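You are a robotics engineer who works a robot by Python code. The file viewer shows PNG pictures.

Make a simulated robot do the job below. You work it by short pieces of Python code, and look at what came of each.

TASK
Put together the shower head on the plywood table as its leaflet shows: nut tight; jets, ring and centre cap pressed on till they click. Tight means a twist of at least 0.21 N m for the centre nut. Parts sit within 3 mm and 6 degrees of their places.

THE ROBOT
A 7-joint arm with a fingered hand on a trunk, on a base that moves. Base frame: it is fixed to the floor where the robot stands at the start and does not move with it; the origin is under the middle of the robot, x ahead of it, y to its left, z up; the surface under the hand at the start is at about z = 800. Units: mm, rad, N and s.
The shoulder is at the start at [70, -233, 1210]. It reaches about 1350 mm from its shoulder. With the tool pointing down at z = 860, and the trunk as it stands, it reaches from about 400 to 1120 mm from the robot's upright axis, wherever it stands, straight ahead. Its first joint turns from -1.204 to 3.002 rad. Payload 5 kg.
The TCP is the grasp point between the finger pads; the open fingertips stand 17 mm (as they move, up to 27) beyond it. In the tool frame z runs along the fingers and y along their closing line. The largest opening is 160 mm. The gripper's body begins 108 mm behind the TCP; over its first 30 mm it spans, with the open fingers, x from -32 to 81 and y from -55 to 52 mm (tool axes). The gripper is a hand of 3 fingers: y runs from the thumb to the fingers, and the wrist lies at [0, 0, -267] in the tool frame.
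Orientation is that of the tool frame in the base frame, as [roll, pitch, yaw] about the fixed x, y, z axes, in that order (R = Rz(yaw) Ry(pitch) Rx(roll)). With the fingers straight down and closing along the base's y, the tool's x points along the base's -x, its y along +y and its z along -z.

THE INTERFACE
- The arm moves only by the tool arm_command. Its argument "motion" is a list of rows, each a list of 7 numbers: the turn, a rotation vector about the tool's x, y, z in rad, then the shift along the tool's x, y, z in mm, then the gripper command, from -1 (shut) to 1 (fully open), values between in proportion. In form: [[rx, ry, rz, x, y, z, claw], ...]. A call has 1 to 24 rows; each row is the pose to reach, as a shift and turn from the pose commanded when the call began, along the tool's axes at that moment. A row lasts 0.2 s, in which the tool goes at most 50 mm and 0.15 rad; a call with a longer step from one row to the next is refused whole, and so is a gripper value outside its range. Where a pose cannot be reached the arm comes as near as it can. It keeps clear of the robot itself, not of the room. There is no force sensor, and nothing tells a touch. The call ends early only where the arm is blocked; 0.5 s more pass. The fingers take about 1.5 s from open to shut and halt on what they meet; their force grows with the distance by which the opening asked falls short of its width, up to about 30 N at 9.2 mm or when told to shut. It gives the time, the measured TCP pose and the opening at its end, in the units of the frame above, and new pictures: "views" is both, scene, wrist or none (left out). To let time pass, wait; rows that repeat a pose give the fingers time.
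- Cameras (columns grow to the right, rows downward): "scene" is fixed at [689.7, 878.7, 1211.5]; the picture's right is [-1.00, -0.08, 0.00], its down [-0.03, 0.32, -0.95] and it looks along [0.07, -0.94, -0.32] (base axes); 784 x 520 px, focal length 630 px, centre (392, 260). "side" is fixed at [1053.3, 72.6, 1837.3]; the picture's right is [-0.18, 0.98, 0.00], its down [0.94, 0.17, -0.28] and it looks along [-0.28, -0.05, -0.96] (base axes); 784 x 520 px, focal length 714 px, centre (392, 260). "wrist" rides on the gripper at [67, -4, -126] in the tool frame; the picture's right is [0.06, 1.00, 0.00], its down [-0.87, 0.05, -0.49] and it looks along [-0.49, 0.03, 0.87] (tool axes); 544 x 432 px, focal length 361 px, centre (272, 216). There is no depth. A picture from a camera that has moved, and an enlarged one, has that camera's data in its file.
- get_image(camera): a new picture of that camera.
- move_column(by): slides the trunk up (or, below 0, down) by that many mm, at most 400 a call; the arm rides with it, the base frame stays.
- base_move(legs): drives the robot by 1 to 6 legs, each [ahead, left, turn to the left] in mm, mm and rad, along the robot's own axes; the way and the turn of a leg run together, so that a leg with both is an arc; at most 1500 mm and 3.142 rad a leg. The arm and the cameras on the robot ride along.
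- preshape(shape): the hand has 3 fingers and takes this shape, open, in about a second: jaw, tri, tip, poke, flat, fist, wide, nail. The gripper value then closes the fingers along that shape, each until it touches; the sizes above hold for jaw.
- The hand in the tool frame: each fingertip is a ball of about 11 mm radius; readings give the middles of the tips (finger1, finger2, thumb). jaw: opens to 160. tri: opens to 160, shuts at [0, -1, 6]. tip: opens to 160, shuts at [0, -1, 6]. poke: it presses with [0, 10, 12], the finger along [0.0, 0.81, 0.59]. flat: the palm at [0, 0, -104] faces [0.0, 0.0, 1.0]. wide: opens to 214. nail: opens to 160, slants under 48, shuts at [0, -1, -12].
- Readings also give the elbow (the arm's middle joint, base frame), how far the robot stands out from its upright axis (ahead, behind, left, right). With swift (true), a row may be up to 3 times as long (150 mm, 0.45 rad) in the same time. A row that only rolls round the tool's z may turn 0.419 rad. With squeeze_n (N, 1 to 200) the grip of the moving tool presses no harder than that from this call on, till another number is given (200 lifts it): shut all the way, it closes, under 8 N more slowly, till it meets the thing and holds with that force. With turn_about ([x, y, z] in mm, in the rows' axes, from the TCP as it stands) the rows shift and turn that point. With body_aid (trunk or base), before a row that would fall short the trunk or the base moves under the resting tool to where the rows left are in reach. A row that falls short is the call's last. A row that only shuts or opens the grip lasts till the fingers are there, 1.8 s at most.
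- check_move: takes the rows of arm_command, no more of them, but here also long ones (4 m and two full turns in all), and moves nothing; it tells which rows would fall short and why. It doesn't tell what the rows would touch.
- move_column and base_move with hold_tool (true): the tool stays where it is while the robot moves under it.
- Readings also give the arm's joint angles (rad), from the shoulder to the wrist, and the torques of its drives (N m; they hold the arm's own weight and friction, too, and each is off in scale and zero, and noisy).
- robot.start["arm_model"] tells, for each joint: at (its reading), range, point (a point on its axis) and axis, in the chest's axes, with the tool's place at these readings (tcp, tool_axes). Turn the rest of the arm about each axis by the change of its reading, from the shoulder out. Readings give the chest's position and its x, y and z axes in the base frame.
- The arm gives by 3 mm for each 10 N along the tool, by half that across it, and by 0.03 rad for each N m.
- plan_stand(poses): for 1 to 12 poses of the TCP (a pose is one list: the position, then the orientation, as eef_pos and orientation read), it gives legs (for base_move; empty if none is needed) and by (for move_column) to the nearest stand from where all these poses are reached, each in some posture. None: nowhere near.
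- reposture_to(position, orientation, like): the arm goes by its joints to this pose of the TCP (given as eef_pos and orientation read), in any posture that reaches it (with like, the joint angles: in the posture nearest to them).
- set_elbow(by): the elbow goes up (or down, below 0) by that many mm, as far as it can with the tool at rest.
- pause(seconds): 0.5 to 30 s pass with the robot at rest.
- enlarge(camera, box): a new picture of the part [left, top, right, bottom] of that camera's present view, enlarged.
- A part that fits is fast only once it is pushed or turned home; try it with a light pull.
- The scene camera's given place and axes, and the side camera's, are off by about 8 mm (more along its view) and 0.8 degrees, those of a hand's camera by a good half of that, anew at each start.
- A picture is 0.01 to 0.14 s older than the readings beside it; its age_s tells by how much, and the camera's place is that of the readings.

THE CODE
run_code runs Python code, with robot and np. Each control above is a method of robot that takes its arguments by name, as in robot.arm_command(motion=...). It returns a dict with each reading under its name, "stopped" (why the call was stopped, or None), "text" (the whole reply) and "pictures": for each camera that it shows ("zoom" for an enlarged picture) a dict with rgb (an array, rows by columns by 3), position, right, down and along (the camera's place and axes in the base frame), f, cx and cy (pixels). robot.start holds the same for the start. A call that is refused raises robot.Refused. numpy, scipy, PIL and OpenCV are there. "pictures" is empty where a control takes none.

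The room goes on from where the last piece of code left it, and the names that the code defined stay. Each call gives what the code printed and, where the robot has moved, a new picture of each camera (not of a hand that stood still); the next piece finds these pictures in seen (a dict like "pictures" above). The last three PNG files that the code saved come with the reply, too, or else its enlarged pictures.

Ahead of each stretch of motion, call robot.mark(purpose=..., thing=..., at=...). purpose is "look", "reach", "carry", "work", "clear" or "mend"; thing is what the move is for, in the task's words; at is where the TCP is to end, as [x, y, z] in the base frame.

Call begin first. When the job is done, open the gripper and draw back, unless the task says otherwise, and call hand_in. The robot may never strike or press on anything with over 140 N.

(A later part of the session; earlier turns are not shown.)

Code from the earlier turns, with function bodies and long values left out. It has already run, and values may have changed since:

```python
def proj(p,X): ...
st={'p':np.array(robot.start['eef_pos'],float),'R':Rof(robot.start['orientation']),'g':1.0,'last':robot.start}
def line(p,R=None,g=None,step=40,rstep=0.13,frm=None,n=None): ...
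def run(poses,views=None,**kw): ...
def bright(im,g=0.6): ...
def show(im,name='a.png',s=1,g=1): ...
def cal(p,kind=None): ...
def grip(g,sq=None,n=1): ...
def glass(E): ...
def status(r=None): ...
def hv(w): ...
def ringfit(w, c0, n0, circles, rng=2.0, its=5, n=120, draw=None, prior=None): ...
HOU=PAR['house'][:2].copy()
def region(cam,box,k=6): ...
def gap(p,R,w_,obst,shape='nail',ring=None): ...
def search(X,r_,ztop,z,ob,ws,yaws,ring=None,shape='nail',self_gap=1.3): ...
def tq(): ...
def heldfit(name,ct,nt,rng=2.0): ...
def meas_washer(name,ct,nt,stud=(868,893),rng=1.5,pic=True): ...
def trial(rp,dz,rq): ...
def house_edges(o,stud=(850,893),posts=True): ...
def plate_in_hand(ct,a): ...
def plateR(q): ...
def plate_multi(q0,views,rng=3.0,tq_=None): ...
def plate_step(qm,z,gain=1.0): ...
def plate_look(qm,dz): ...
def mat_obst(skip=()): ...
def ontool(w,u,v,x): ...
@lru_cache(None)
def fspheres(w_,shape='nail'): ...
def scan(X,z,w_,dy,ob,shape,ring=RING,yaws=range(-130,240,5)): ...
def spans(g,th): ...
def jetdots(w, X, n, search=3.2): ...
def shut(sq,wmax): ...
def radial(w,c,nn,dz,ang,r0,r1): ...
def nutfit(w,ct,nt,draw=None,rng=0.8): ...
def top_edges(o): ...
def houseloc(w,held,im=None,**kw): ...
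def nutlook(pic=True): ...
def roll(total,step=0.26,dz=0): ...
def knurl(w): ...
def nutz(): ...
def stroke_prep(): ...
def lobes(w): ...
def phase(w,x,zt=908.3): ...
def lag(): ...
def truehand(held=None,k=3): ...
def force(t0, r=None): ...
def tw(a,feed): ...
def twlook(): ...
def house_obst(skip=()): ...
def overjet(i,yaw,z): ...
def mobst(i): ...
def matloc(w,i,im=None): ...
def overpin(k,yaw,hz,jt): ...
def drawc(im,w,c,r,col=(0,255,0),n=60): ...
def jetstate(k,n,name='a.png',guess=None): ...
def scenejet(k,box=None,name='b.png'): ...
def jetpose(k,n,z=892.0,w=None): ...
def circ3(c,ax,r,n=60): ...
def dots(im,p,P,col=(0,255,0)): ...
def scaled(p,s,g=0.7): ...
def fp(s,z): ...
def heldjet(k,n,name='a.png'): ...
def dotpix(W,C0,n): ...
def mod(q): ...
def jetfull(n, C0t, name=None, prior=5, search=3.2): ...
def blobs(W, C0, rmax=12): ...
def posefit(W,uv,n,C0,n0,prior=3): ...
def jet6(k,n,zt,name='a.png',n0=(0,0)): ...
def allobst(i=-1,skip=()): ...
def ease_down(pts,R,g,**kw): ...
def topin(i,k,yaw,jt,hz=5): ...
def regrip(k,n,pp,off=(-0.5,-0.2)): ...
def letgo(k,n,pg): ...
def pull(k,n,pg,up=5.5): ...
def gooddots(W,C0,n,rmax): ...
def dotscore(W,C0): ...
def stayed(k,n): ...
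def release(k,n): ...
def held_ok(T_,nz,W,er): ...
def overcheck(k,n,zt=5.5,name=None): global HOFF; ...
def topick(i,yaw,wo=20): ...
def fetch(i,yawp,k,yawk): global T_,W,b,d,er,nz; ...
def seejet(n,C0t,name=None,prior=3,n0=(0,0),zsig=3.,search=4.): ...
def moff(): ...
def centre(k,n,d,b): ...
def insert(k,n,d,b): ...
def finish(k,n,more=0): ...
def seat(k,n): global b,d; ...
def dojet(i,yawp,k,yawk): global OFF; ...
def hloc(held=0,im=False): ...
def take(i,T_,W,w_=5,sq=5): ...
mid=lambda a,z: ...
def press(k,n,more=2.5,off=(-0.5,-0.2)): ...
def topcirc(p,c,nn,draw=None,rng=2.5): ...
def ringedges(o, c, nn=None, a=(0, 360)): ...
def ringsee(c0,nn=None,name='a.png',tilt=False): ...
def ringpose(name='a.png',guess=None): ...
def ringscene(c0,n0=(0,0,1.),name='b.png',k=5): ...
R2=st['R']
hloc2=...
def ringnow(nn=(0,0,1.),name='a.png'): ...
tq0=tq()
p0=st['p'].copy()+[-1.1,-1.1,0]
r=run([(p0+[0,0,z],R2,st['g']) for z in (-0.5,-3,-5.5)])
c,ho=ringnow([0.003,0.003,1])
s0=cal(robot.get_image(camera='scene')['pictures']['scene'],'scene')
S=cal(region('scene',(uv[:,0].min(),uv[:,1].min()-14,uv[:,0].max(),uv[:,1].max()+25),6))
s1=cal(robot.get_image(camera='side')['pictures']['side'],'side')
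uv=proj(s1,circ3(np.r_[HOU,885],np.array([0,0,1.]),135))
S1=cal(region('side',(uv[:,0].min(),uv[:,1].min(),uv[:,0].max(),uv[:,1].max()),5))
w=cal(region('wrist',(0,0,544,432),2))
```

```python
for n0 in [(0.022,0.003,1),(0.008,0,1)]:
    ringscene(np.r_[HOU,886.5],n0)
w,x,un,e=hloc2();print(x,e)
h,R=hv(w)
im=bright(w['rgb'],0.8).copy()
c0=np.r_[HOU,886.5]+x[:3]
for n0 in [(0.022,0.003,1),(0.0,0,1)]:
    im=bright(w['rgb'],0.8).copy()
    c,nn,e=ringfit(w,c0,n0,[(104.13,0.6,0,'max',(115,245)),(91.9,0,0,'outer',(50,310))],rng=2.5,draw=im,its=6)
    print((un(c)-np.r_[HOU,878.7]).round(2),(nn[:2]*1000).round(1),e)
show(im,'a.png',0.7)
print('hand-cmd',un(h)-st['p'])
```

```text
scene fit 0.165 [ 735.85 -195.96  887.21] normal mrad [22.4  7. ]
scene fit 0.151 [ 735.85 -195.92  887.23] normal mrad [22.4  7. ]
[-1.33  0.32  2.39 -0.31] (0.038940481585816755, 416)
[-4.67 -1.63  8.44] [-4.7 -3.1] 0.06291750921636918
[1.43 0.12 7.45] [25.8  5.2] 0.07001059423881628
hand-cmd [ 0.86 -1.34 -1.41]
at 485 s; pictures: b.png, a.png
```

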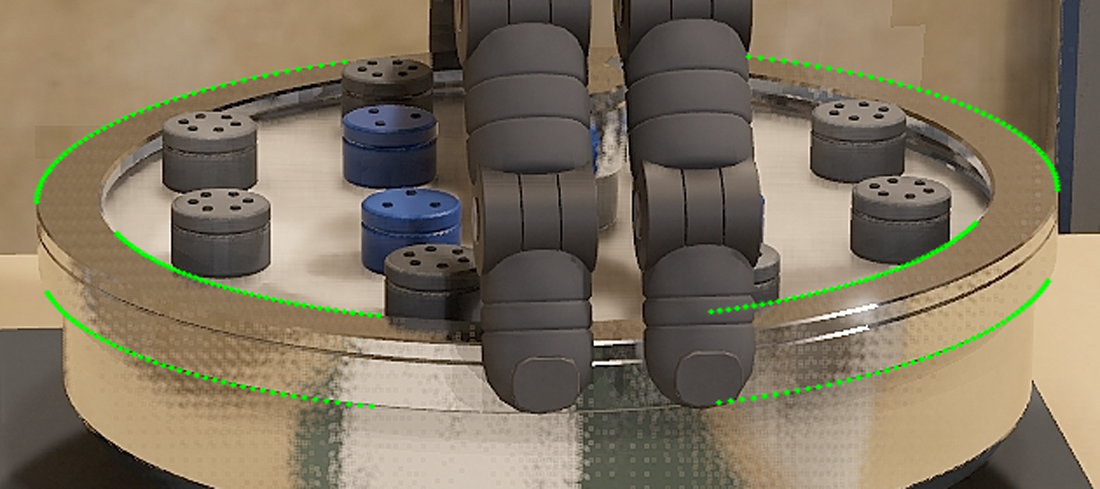

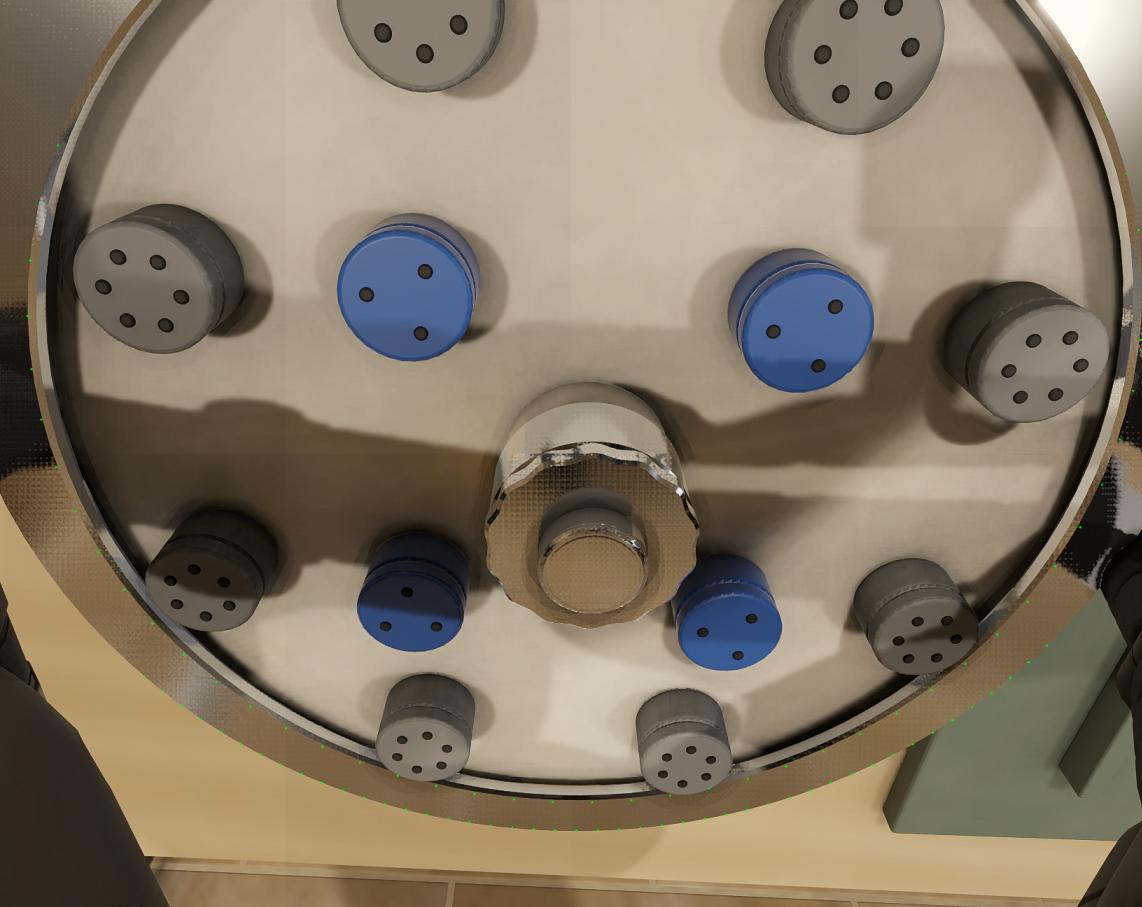

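```python
p=st['p']+np.array([-0.8,0,-5.0])
robot.mark(purpose='work',thing='ring',at=[float(v) for v in p])
run(line(p,n=3));print('force',force(tq0).round(1), 'width',st['last'].get('opening'))
def ringw(n0=(0,0,1.),dz=4,name='a.png'):
    w,x,un,e=hloc2();h,R=hv(w);im=bright(w['rgb'],0.8).copy()
    c,nn,e2=ringfit(w,np.r_[HOU,878.7+dz]+x[:3],n0,[(104.13,0.6,0,'max',(115,245)),(91.9,0,0,'outer',(50,310))],rng=2.0,draw=im,its=6)
    show(im,name,0.7)
    print('ring',(un(c)-np.r_[HOU,878.7]).round(2),(nn[:2]*1000).round(1),'fit %.3f %.3f'%(e[0],e2),'hand-cmd',(un(h)-st['p']).round(2))
ringw((0,0,1),4);ringscene(np.r_[HOU,883.5],(0,0,1.))
```

```text
t 485.9 pos [735.6, -198.6, 873.1] err [ 0.42 -1.11  2.16] rerr(mrad) [ 0.41 -2.97  2.06] w 204.9
force [-0.2  0.7  2.4] width None
ring [0.79 0.33 4.39] [4.2 2.5] fit 0.026 0.078 hand-cmd [ 0.98 -1.3   0.23]
scene fit 0.156 [ 735.14 -195.57  884.25] normal mrad [-0.2  2.6]
at 486 s; pictures: scene, wrist, side, a.png, b.png
```

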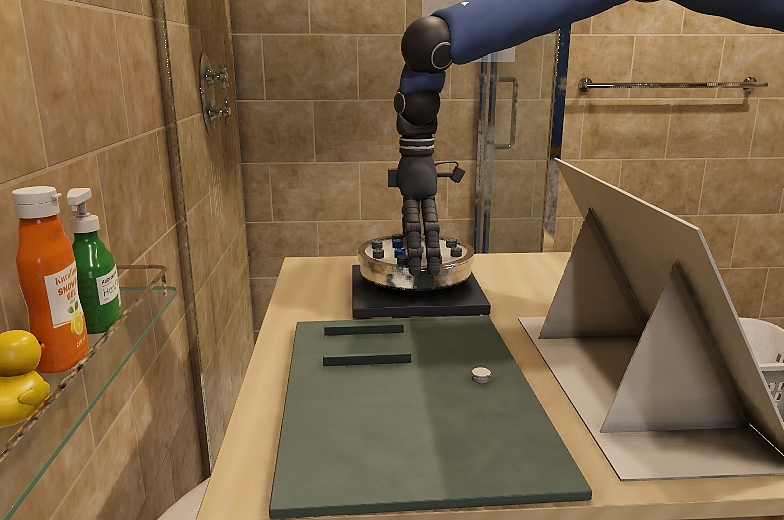

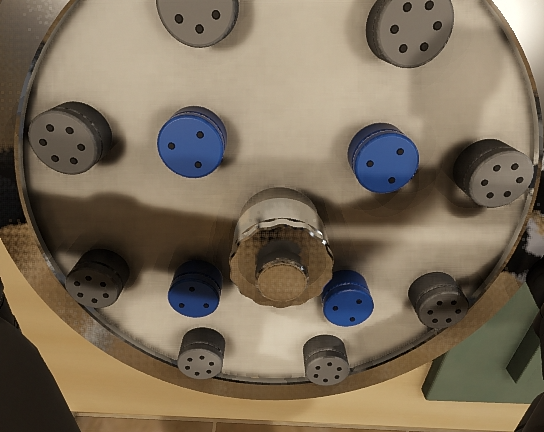

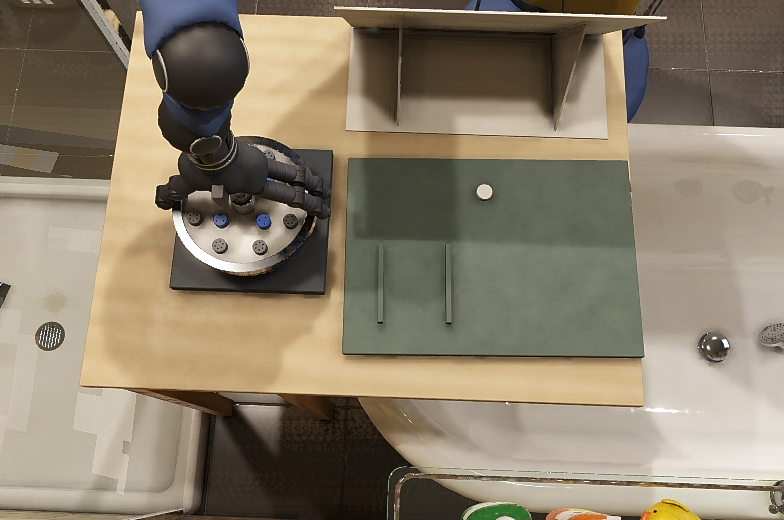

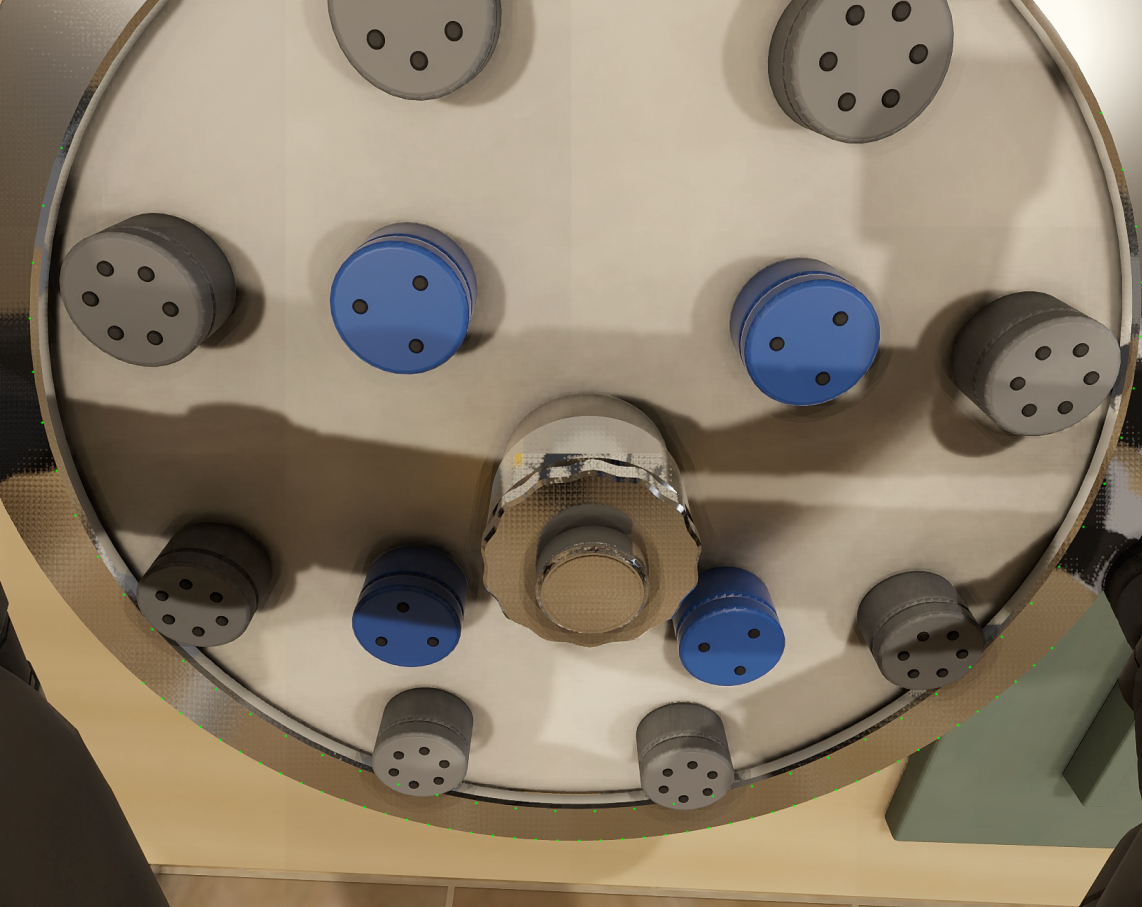

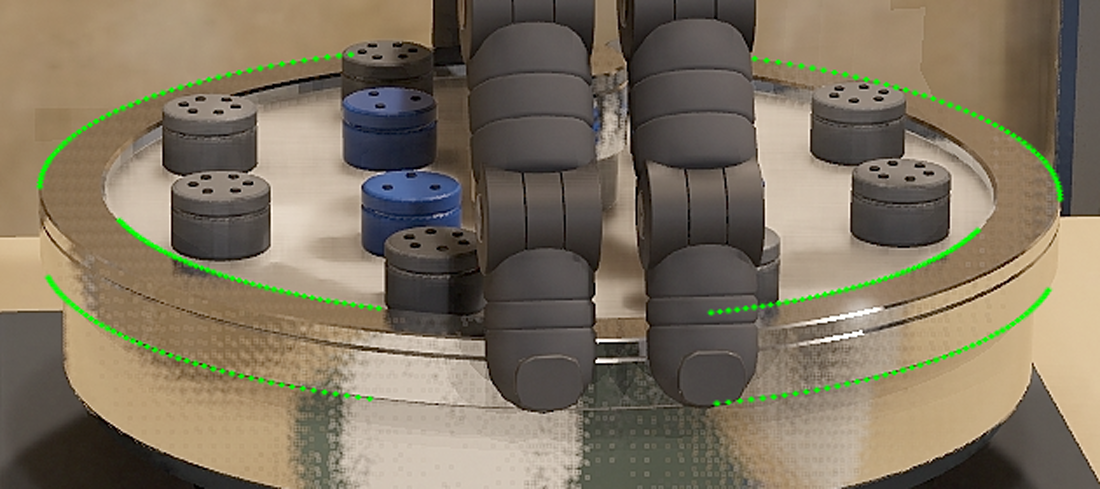

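```python
p=st['p']+np.array([-0.3,0,-5.0])
robot.mark(purpose='work',thing='ring',at=[float(v) for v in p])
run(line(p,n=3));print('force',force(tq0).round(1))
ringw((0,0,1),3.5);ringscene(np.r_[HOU,883.5],(0,0,1.))
```

```text
t 487.0 pos [735.2, -197.5, 871.0] err [ 0.32 -0.01  5.06] rerr(mrad) [ 2.38 -2.63  1.06] w 205.5
force [ 2.4  1.5 10.6]
ring [2.38 0.67 4.13] [12.4  2. ] fit 0.029 0.071 hand-cmd [ 0.85 -1.26  4.02]
scene fit 0.158 [ 735.14 -195.55  884.26] normal mrad [-0.2  2.6]
at 487 s; pictures: scene, wrist, side, a.png, b.png
```

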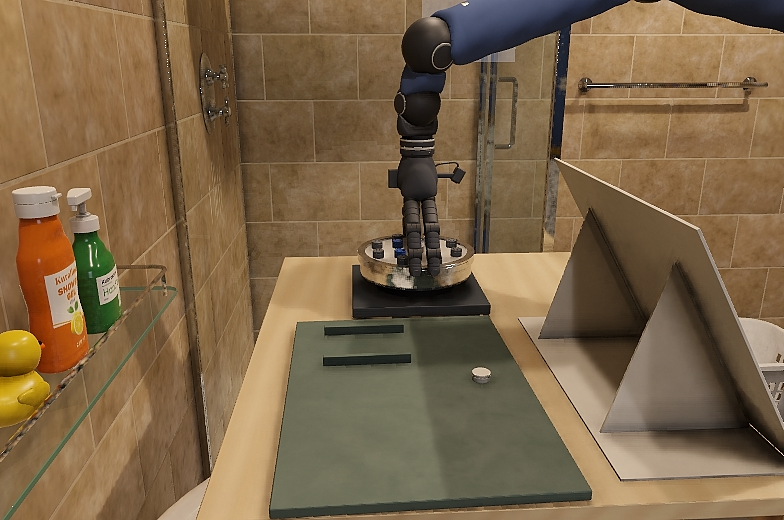

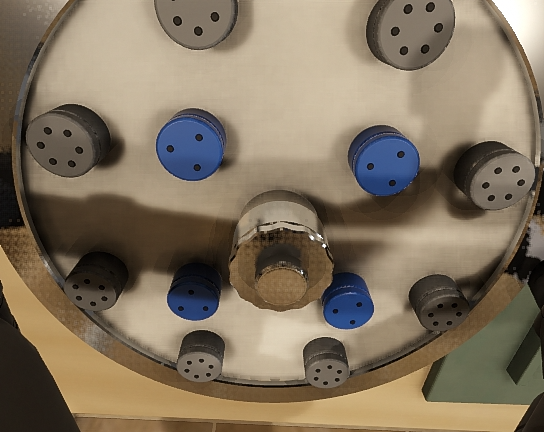

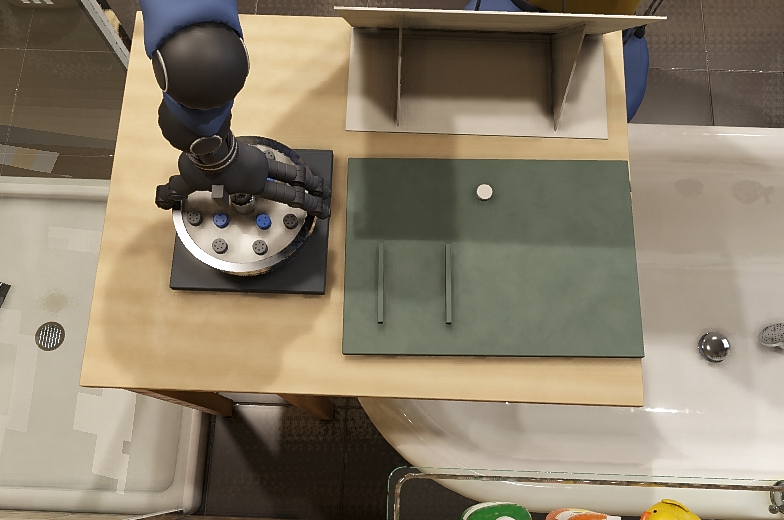

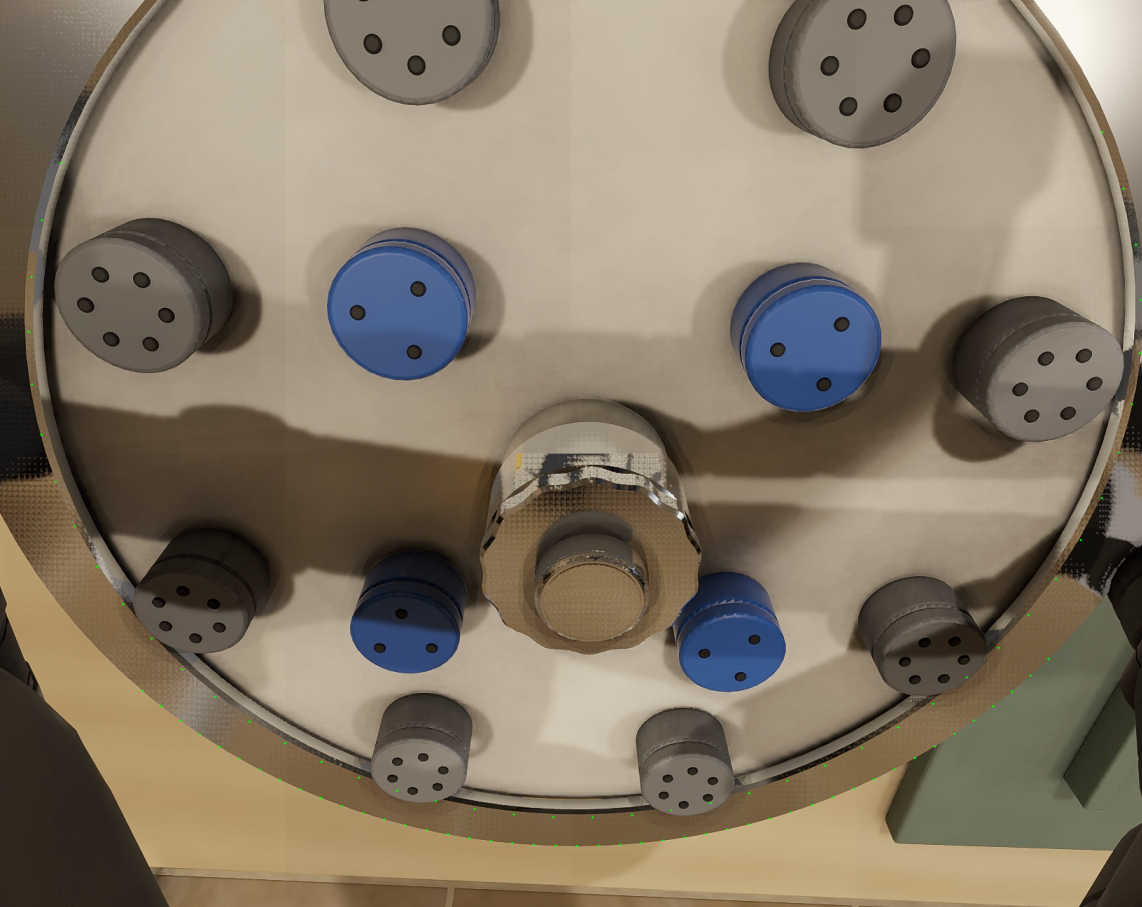

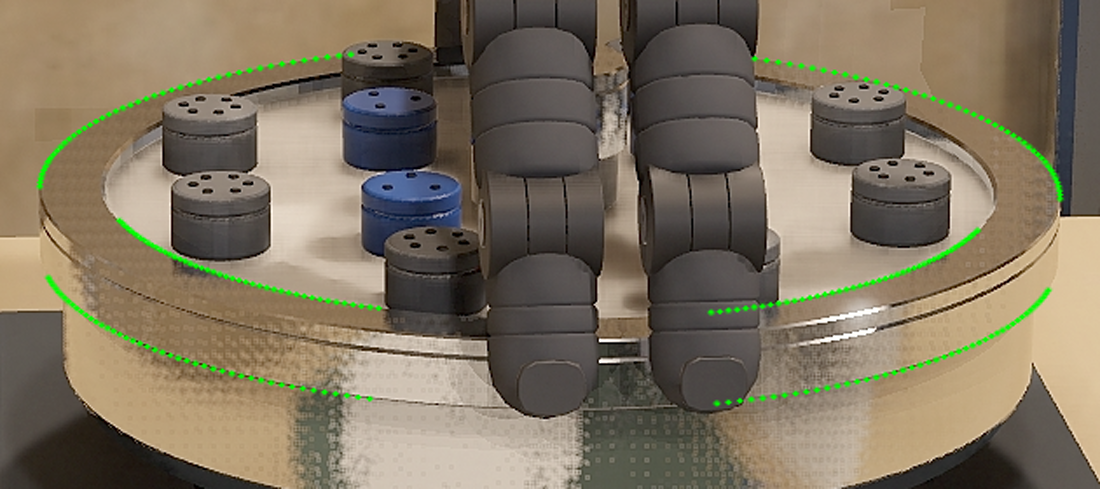

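```python
a=cal(region('wrist',(215,350,330,415),6));b=cal(region('wrist',(5,130,75,260),6))
s0=cal(robot.get_image(camera='scene')['pictures']['scene'],'scene')
uv=proj(s0,np.array([np.r_[HOU+np.array([70,-60]),881.]]))[0]
c=cal(region('scene',(uv[0]-25,uv[1]-14,uv[0]+35,uv[1]+40),6))
show(a,'a.png',1.5,0.7);show(b,'b.png',1.2,0.7);show(c,'c.png',2.5,0.7)
REFR=(a,b,c)
```

```text
at 487 s; pictures: a.png, b.png, c.png
```

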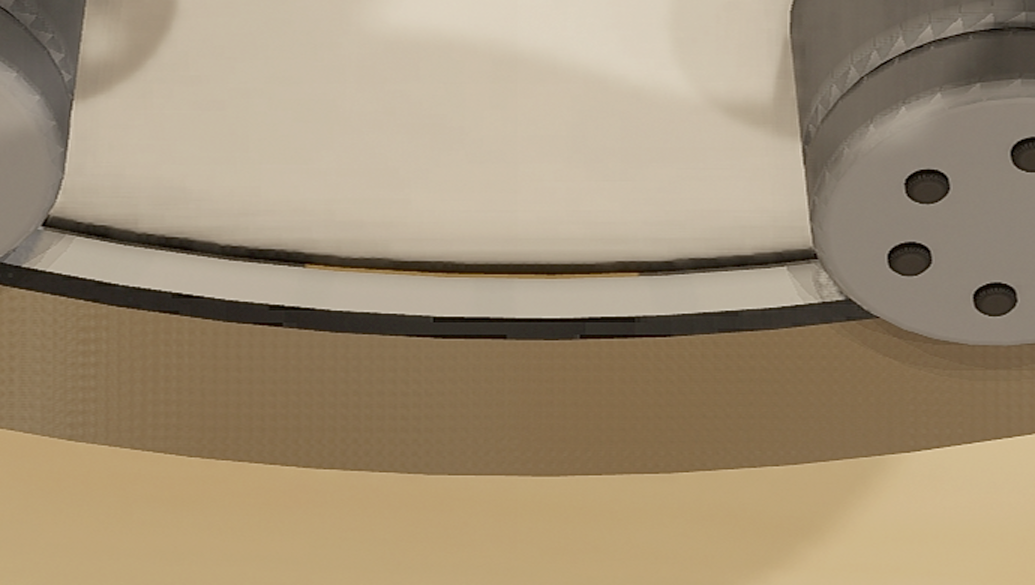

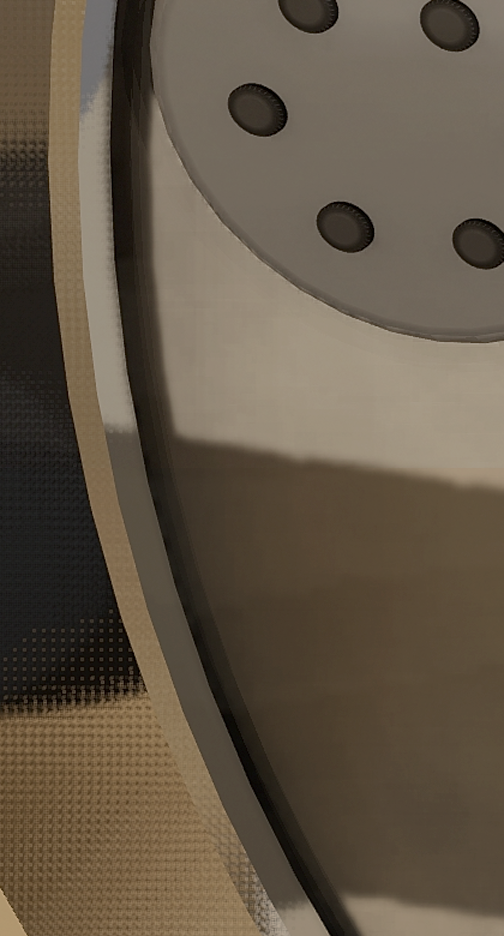

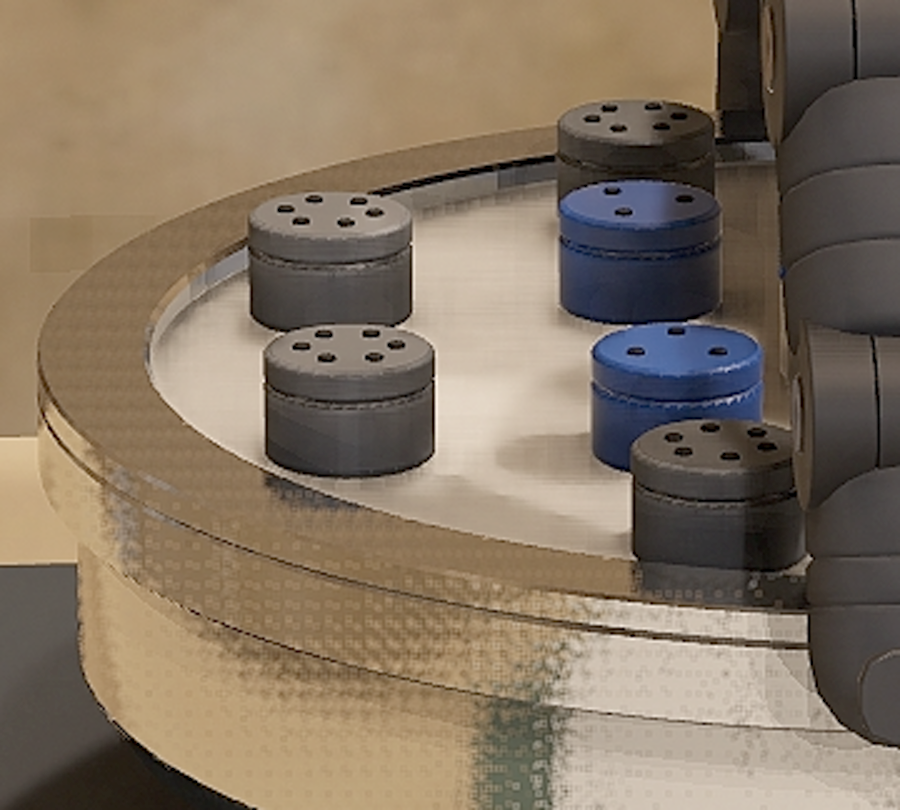

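```python
p=st['p']+np.array([-0.3,0,-7.0])
robot.mark(purpose='work',thing='ring',at=[float(v) for v in p])
run(line(p,n=3),squeeze_n=26);print('force',force(tq0).round(1))
ringw((0,0,1),4.3);ringscene(np.r_[HOU,883.5],(0,0,1.))
print(st['last']['text'])
```

```text
t 487.8 pos [735.1, -197.9, 869.7] err [ 0.52 -0.41 10.76] rerr(mrad) [ 6.84 -4.88  1.08] w 206.8
force [ 3.4  0.7 20.7]
ring [2.72 0.4  4.07] [12.8 -0.6] fit 0.038 0.081 hand-cmd [ 1.15 -0.96  9.45]
scene fit 0.156 [ 735.12 -195.36  884.32] normal mrad [-0.3  2.5]
clock: 487.8
eef_pos: [735.1, -197.9, 869.7]
orientation: [3.12, 0.006, -2.966]
grip_width: 206.8
shape: wide
fingertips: [[14.8, 112.4, -7.8], [-15.0, 112.2, -8.5], [0.1, -113.7, -10.7]]
joint angles: [1.932, 0.565, -2.19, 1.445, -1.176, 0.365, 0.438]
joint torques: [28.64, -8.59, 3.93, -0.38, -0.45, 1.24, 0.47]
elbow: [338.1, -322.5, 1366.4]
joints allow a turn about the tool's z of: [2.618, -3.491]
trunk travel left (down, up): [-601.0, 339.0]
robot x, y, heading: [-61.6, 297.4, -0.246]
stands out: [956.0, 280.0, 280.0, 614.0]
chest position: [-57.3, 293.1, 1211.2]
chest axes: [[0.9703, -0.2418, -0.0034], [0.2418, 0.9703, 0.0032], [0.0025, -0.004, 1.0]]
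at 488 s; pictures: scene, wrist, side, a.png, b.png
```

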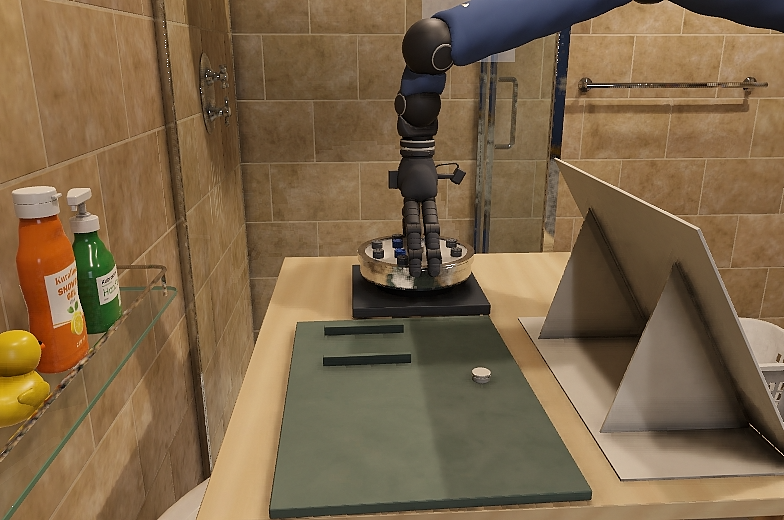

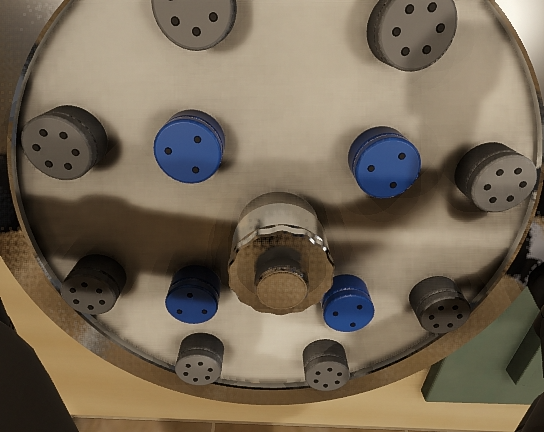

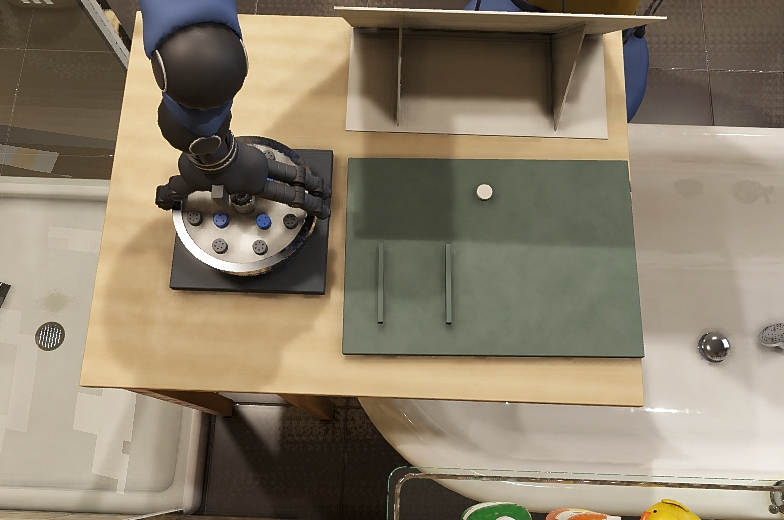

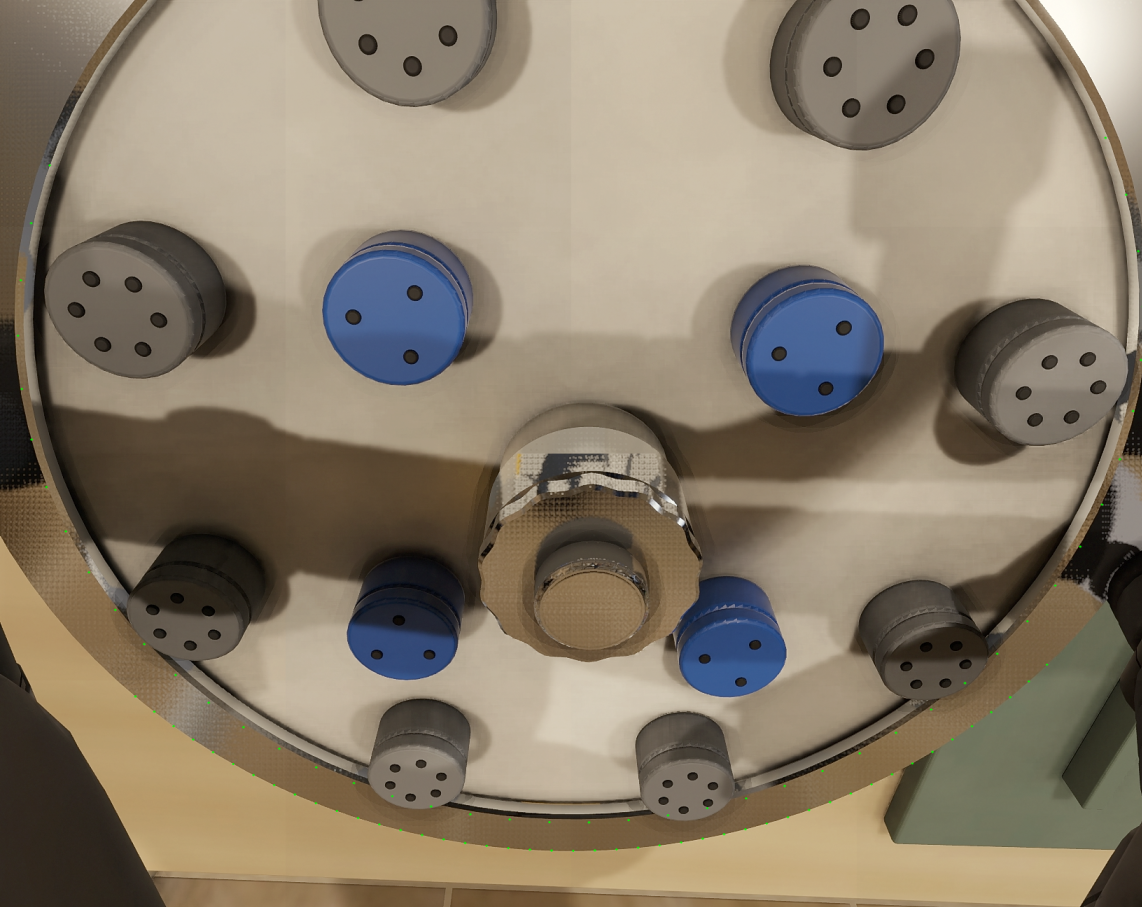

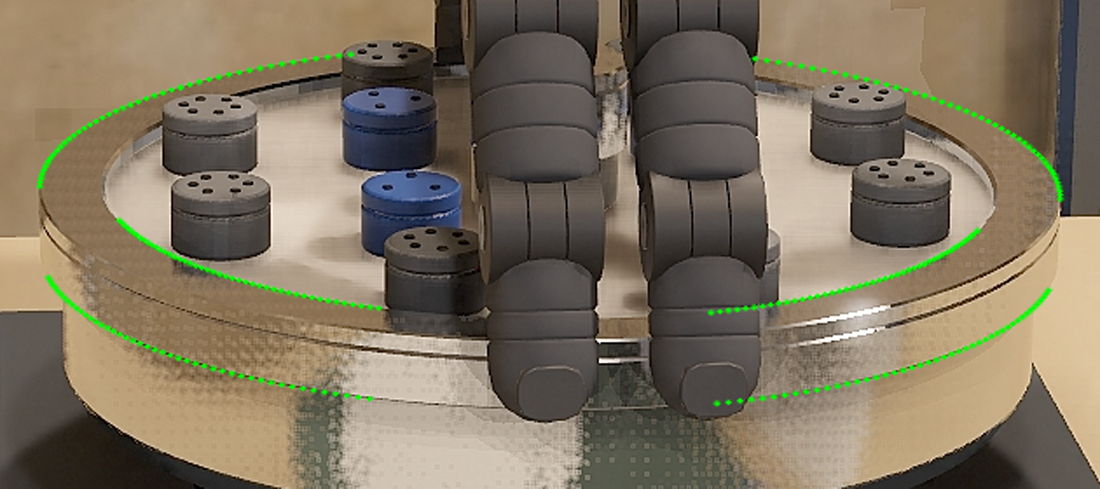

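```python
p=np.array([735.2,-197.5,875.0])
robot.mark(purpose='work',thing='ring',at=[float(v) for v in p])
run(line(p,n=4));print('force',force(tq0).round(1))
ringw((0,0,1),4.3);ringscene(np.r_[HOU,883.5],(0,0,1.))
```

```text
t 489.1 pos [733.8, -198.9, 875.1] err [-1.4 -1.4  0.1] rerr(mrad) [1.68 1.31 0.06] w 204.6
force [ 4.5  0.1 -2.3]
ring [0.85 0.25 4.36] [4.5 0.8] fit 0.026 0.070 hand-cmd [-0.09 -2.26 -1.36]
scene fit 0.161 [ 735.17 -195.6   884.25] normal mrad [-0.2  2.6]
at 489 s; pictures: scene, wrist, side, a.png, b.png
```

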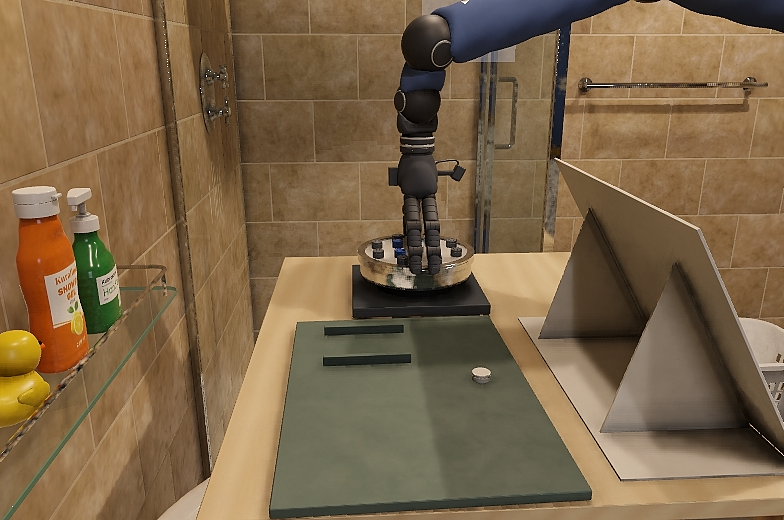

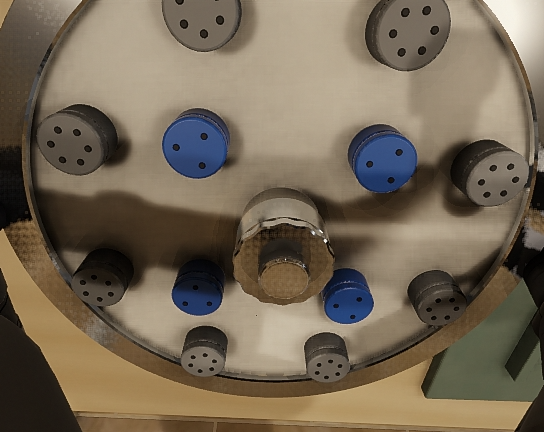

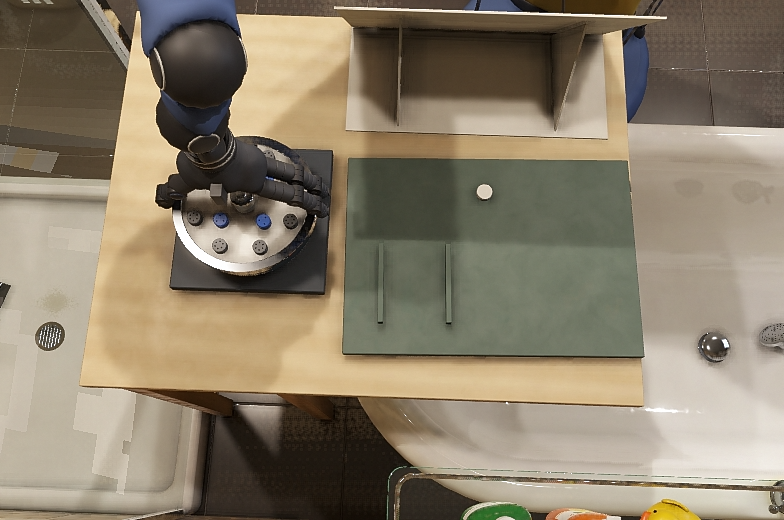

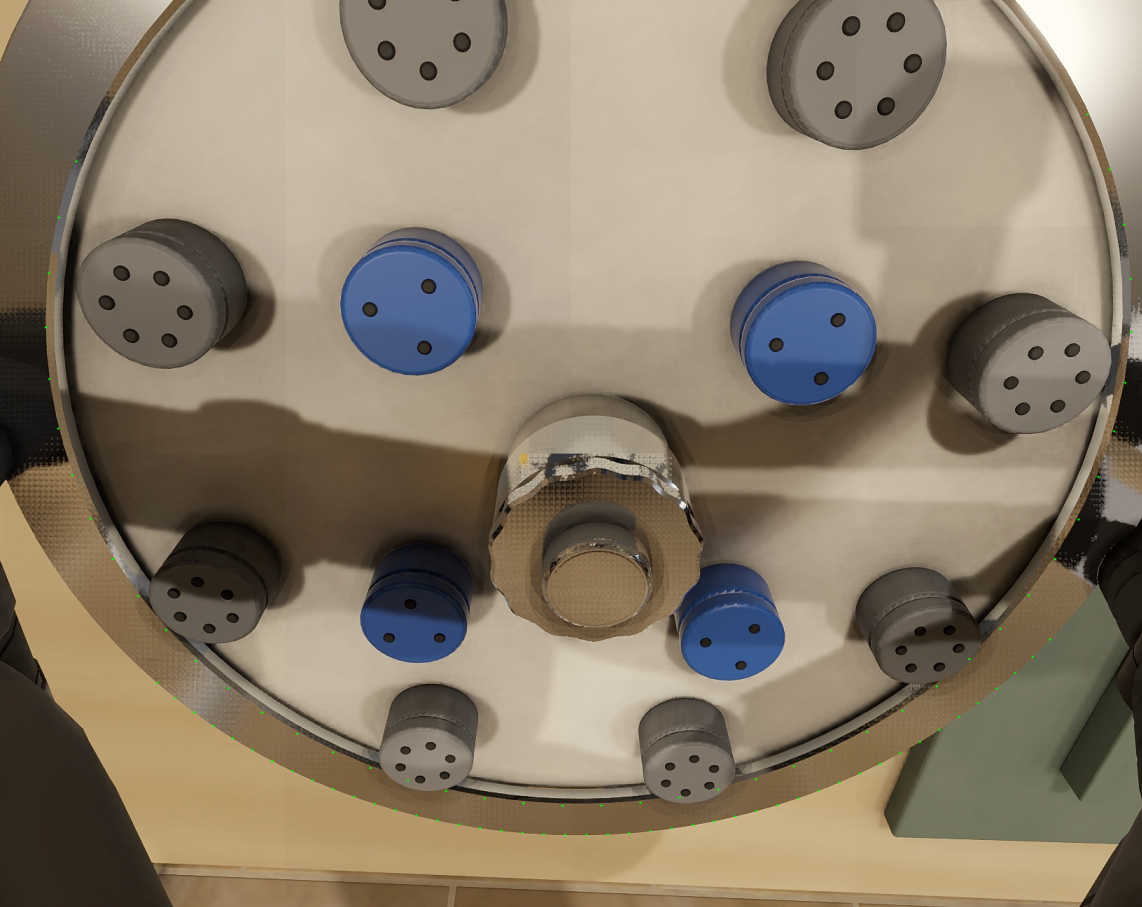

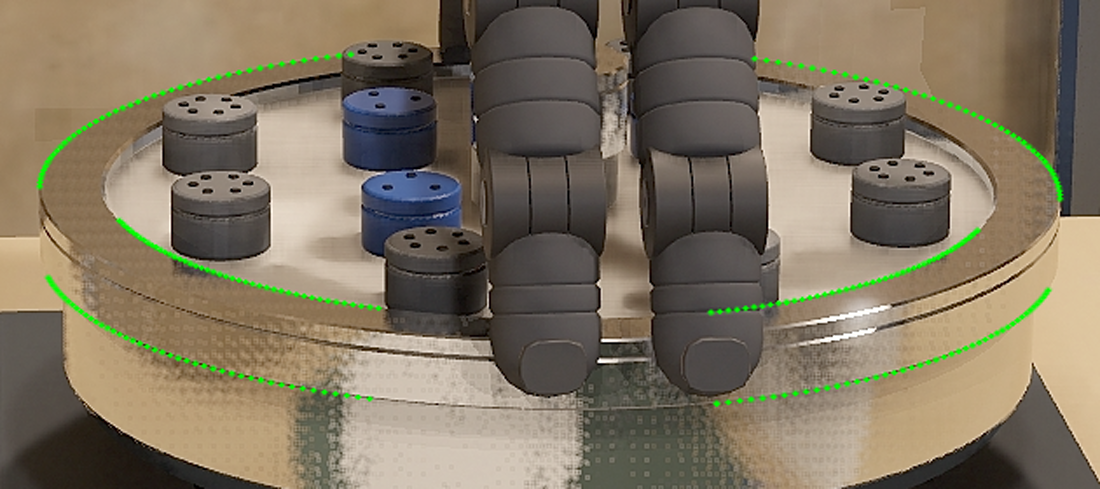

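```python
p=np.array([735.8,-197.0,878.2])
robot.mark(purpose='work',thing='ring',at=[float(v) for v in p])
run(line(p,n=2));print('force',force(tq0).round(1))
ringw((0,0,1),4.3);ringscene(np.r_[HOU,883.5],(0,0,1.));print(st['last']['fingertips'])
```

```text
t 490.0 pos [735.6, -202.6, 883.4] err [-0.2 -5.6  5.2] rerr(mrad) [28.16  0.89 -0.88] w 197.4
force [ 0.7 -9.   6.1]
ring [-0.21 -0.02  3.96] [-6.8 -1.4] fit 0.035 0.113 hand-cmd [-0.26 -5.44  4.03]
scene fit 0.148 [ 735.14 -195.64  884.24] normal mrad [-0.2  2.8]
[[14.7, 105.1, -1.9], [-14.8, 104.7, -2.2], [-0.9, -108.7, -6.0]]
at 490 s; pictures: scene, wrist, side, a.png, b.png
```

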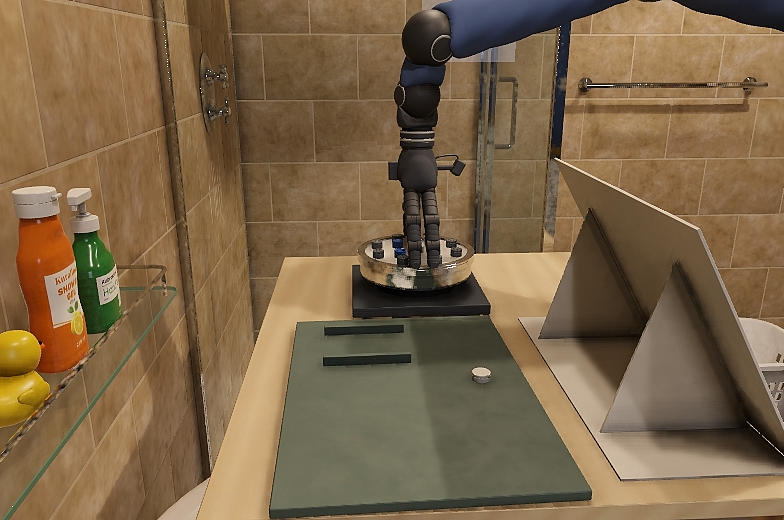

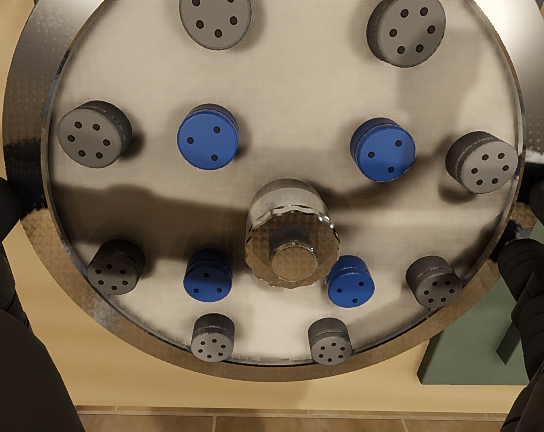

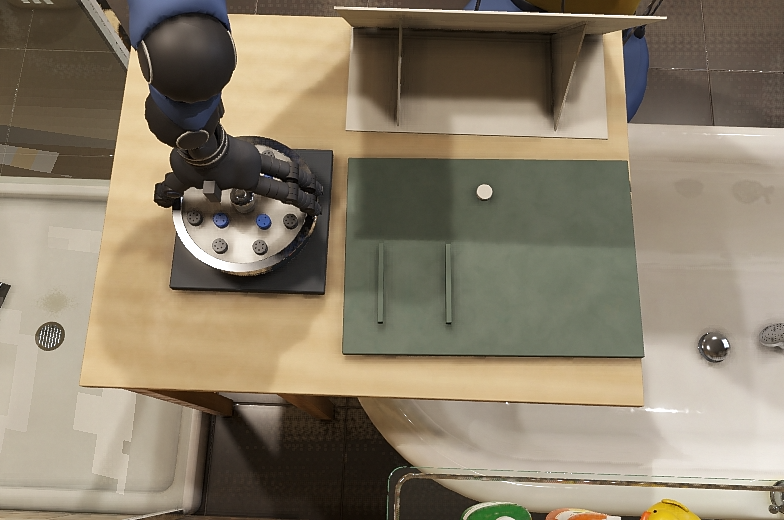

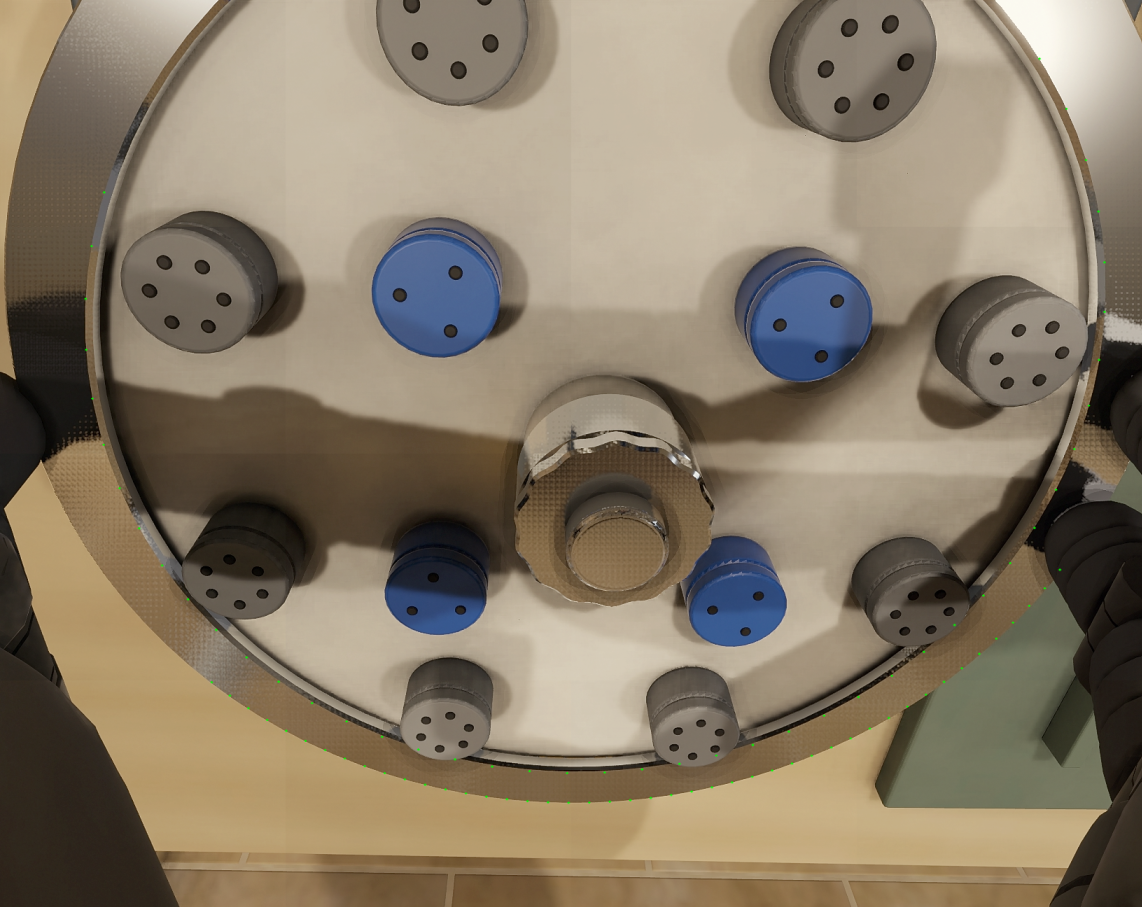

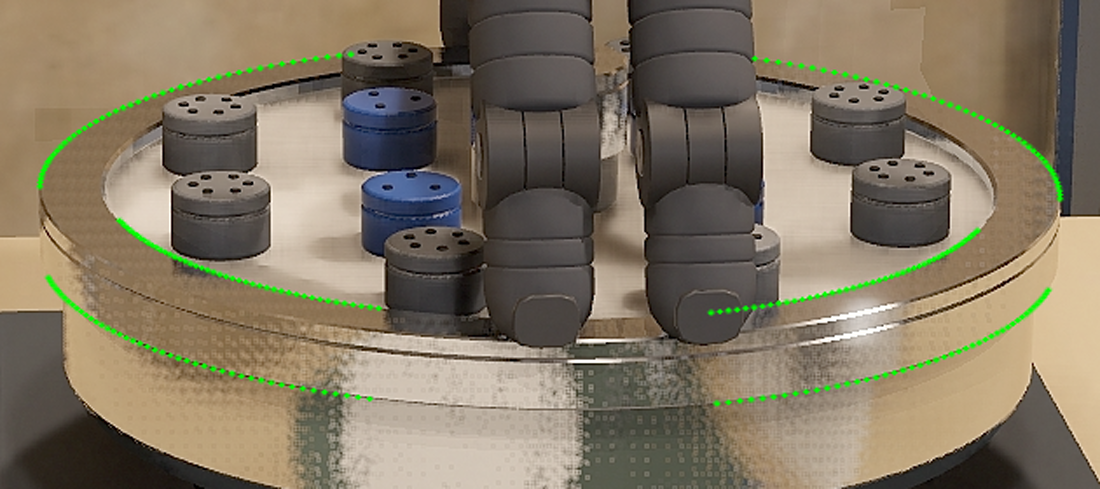

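```python
p=np.array([735.2,-197.4,867.0])
robot.mark(purpose='reach',thing='ring',at=[float(v) for v in p])
grip(1.0)
print(st['last']['fingertips'])
run(line(p,n=2))
print(st['last']['fingertips'],force(tq0).round(1));tq1=tq()
ringw((0,0,1),4.3)
```

```text
t 491.1 pos [735.7, -198.8, 880.1] err [-0.1 -1.8  1.9] rerr(mrad) [ 1.4  -2.8   2.06] w 212.0
[[15.2, 118.4, -11.3], [-15.3, 117.1, -11.1], [-0.4, -119.6, -15.5]]
t 491.9 pos [734.8, -199.0, 869.0] err [-0.4 -1.6  2. ] rerr(mrad) [-0.57 -3.15  2.06] w 213.3
[[15.5, 117.6, -11.2], [-14.2, 118.1, -11.2], [0.1, -119.1, -14.7]] [ 0.2 -0.1 -0.8]
ring [ 2.04 -0.21  4.21] [ 8.6 -2.3] fit 0.037 0.082 hand-cmd [ 0.1  -1.78  0.2 ]
at 492 s; pictures: scene, wrist, side, a.png
```

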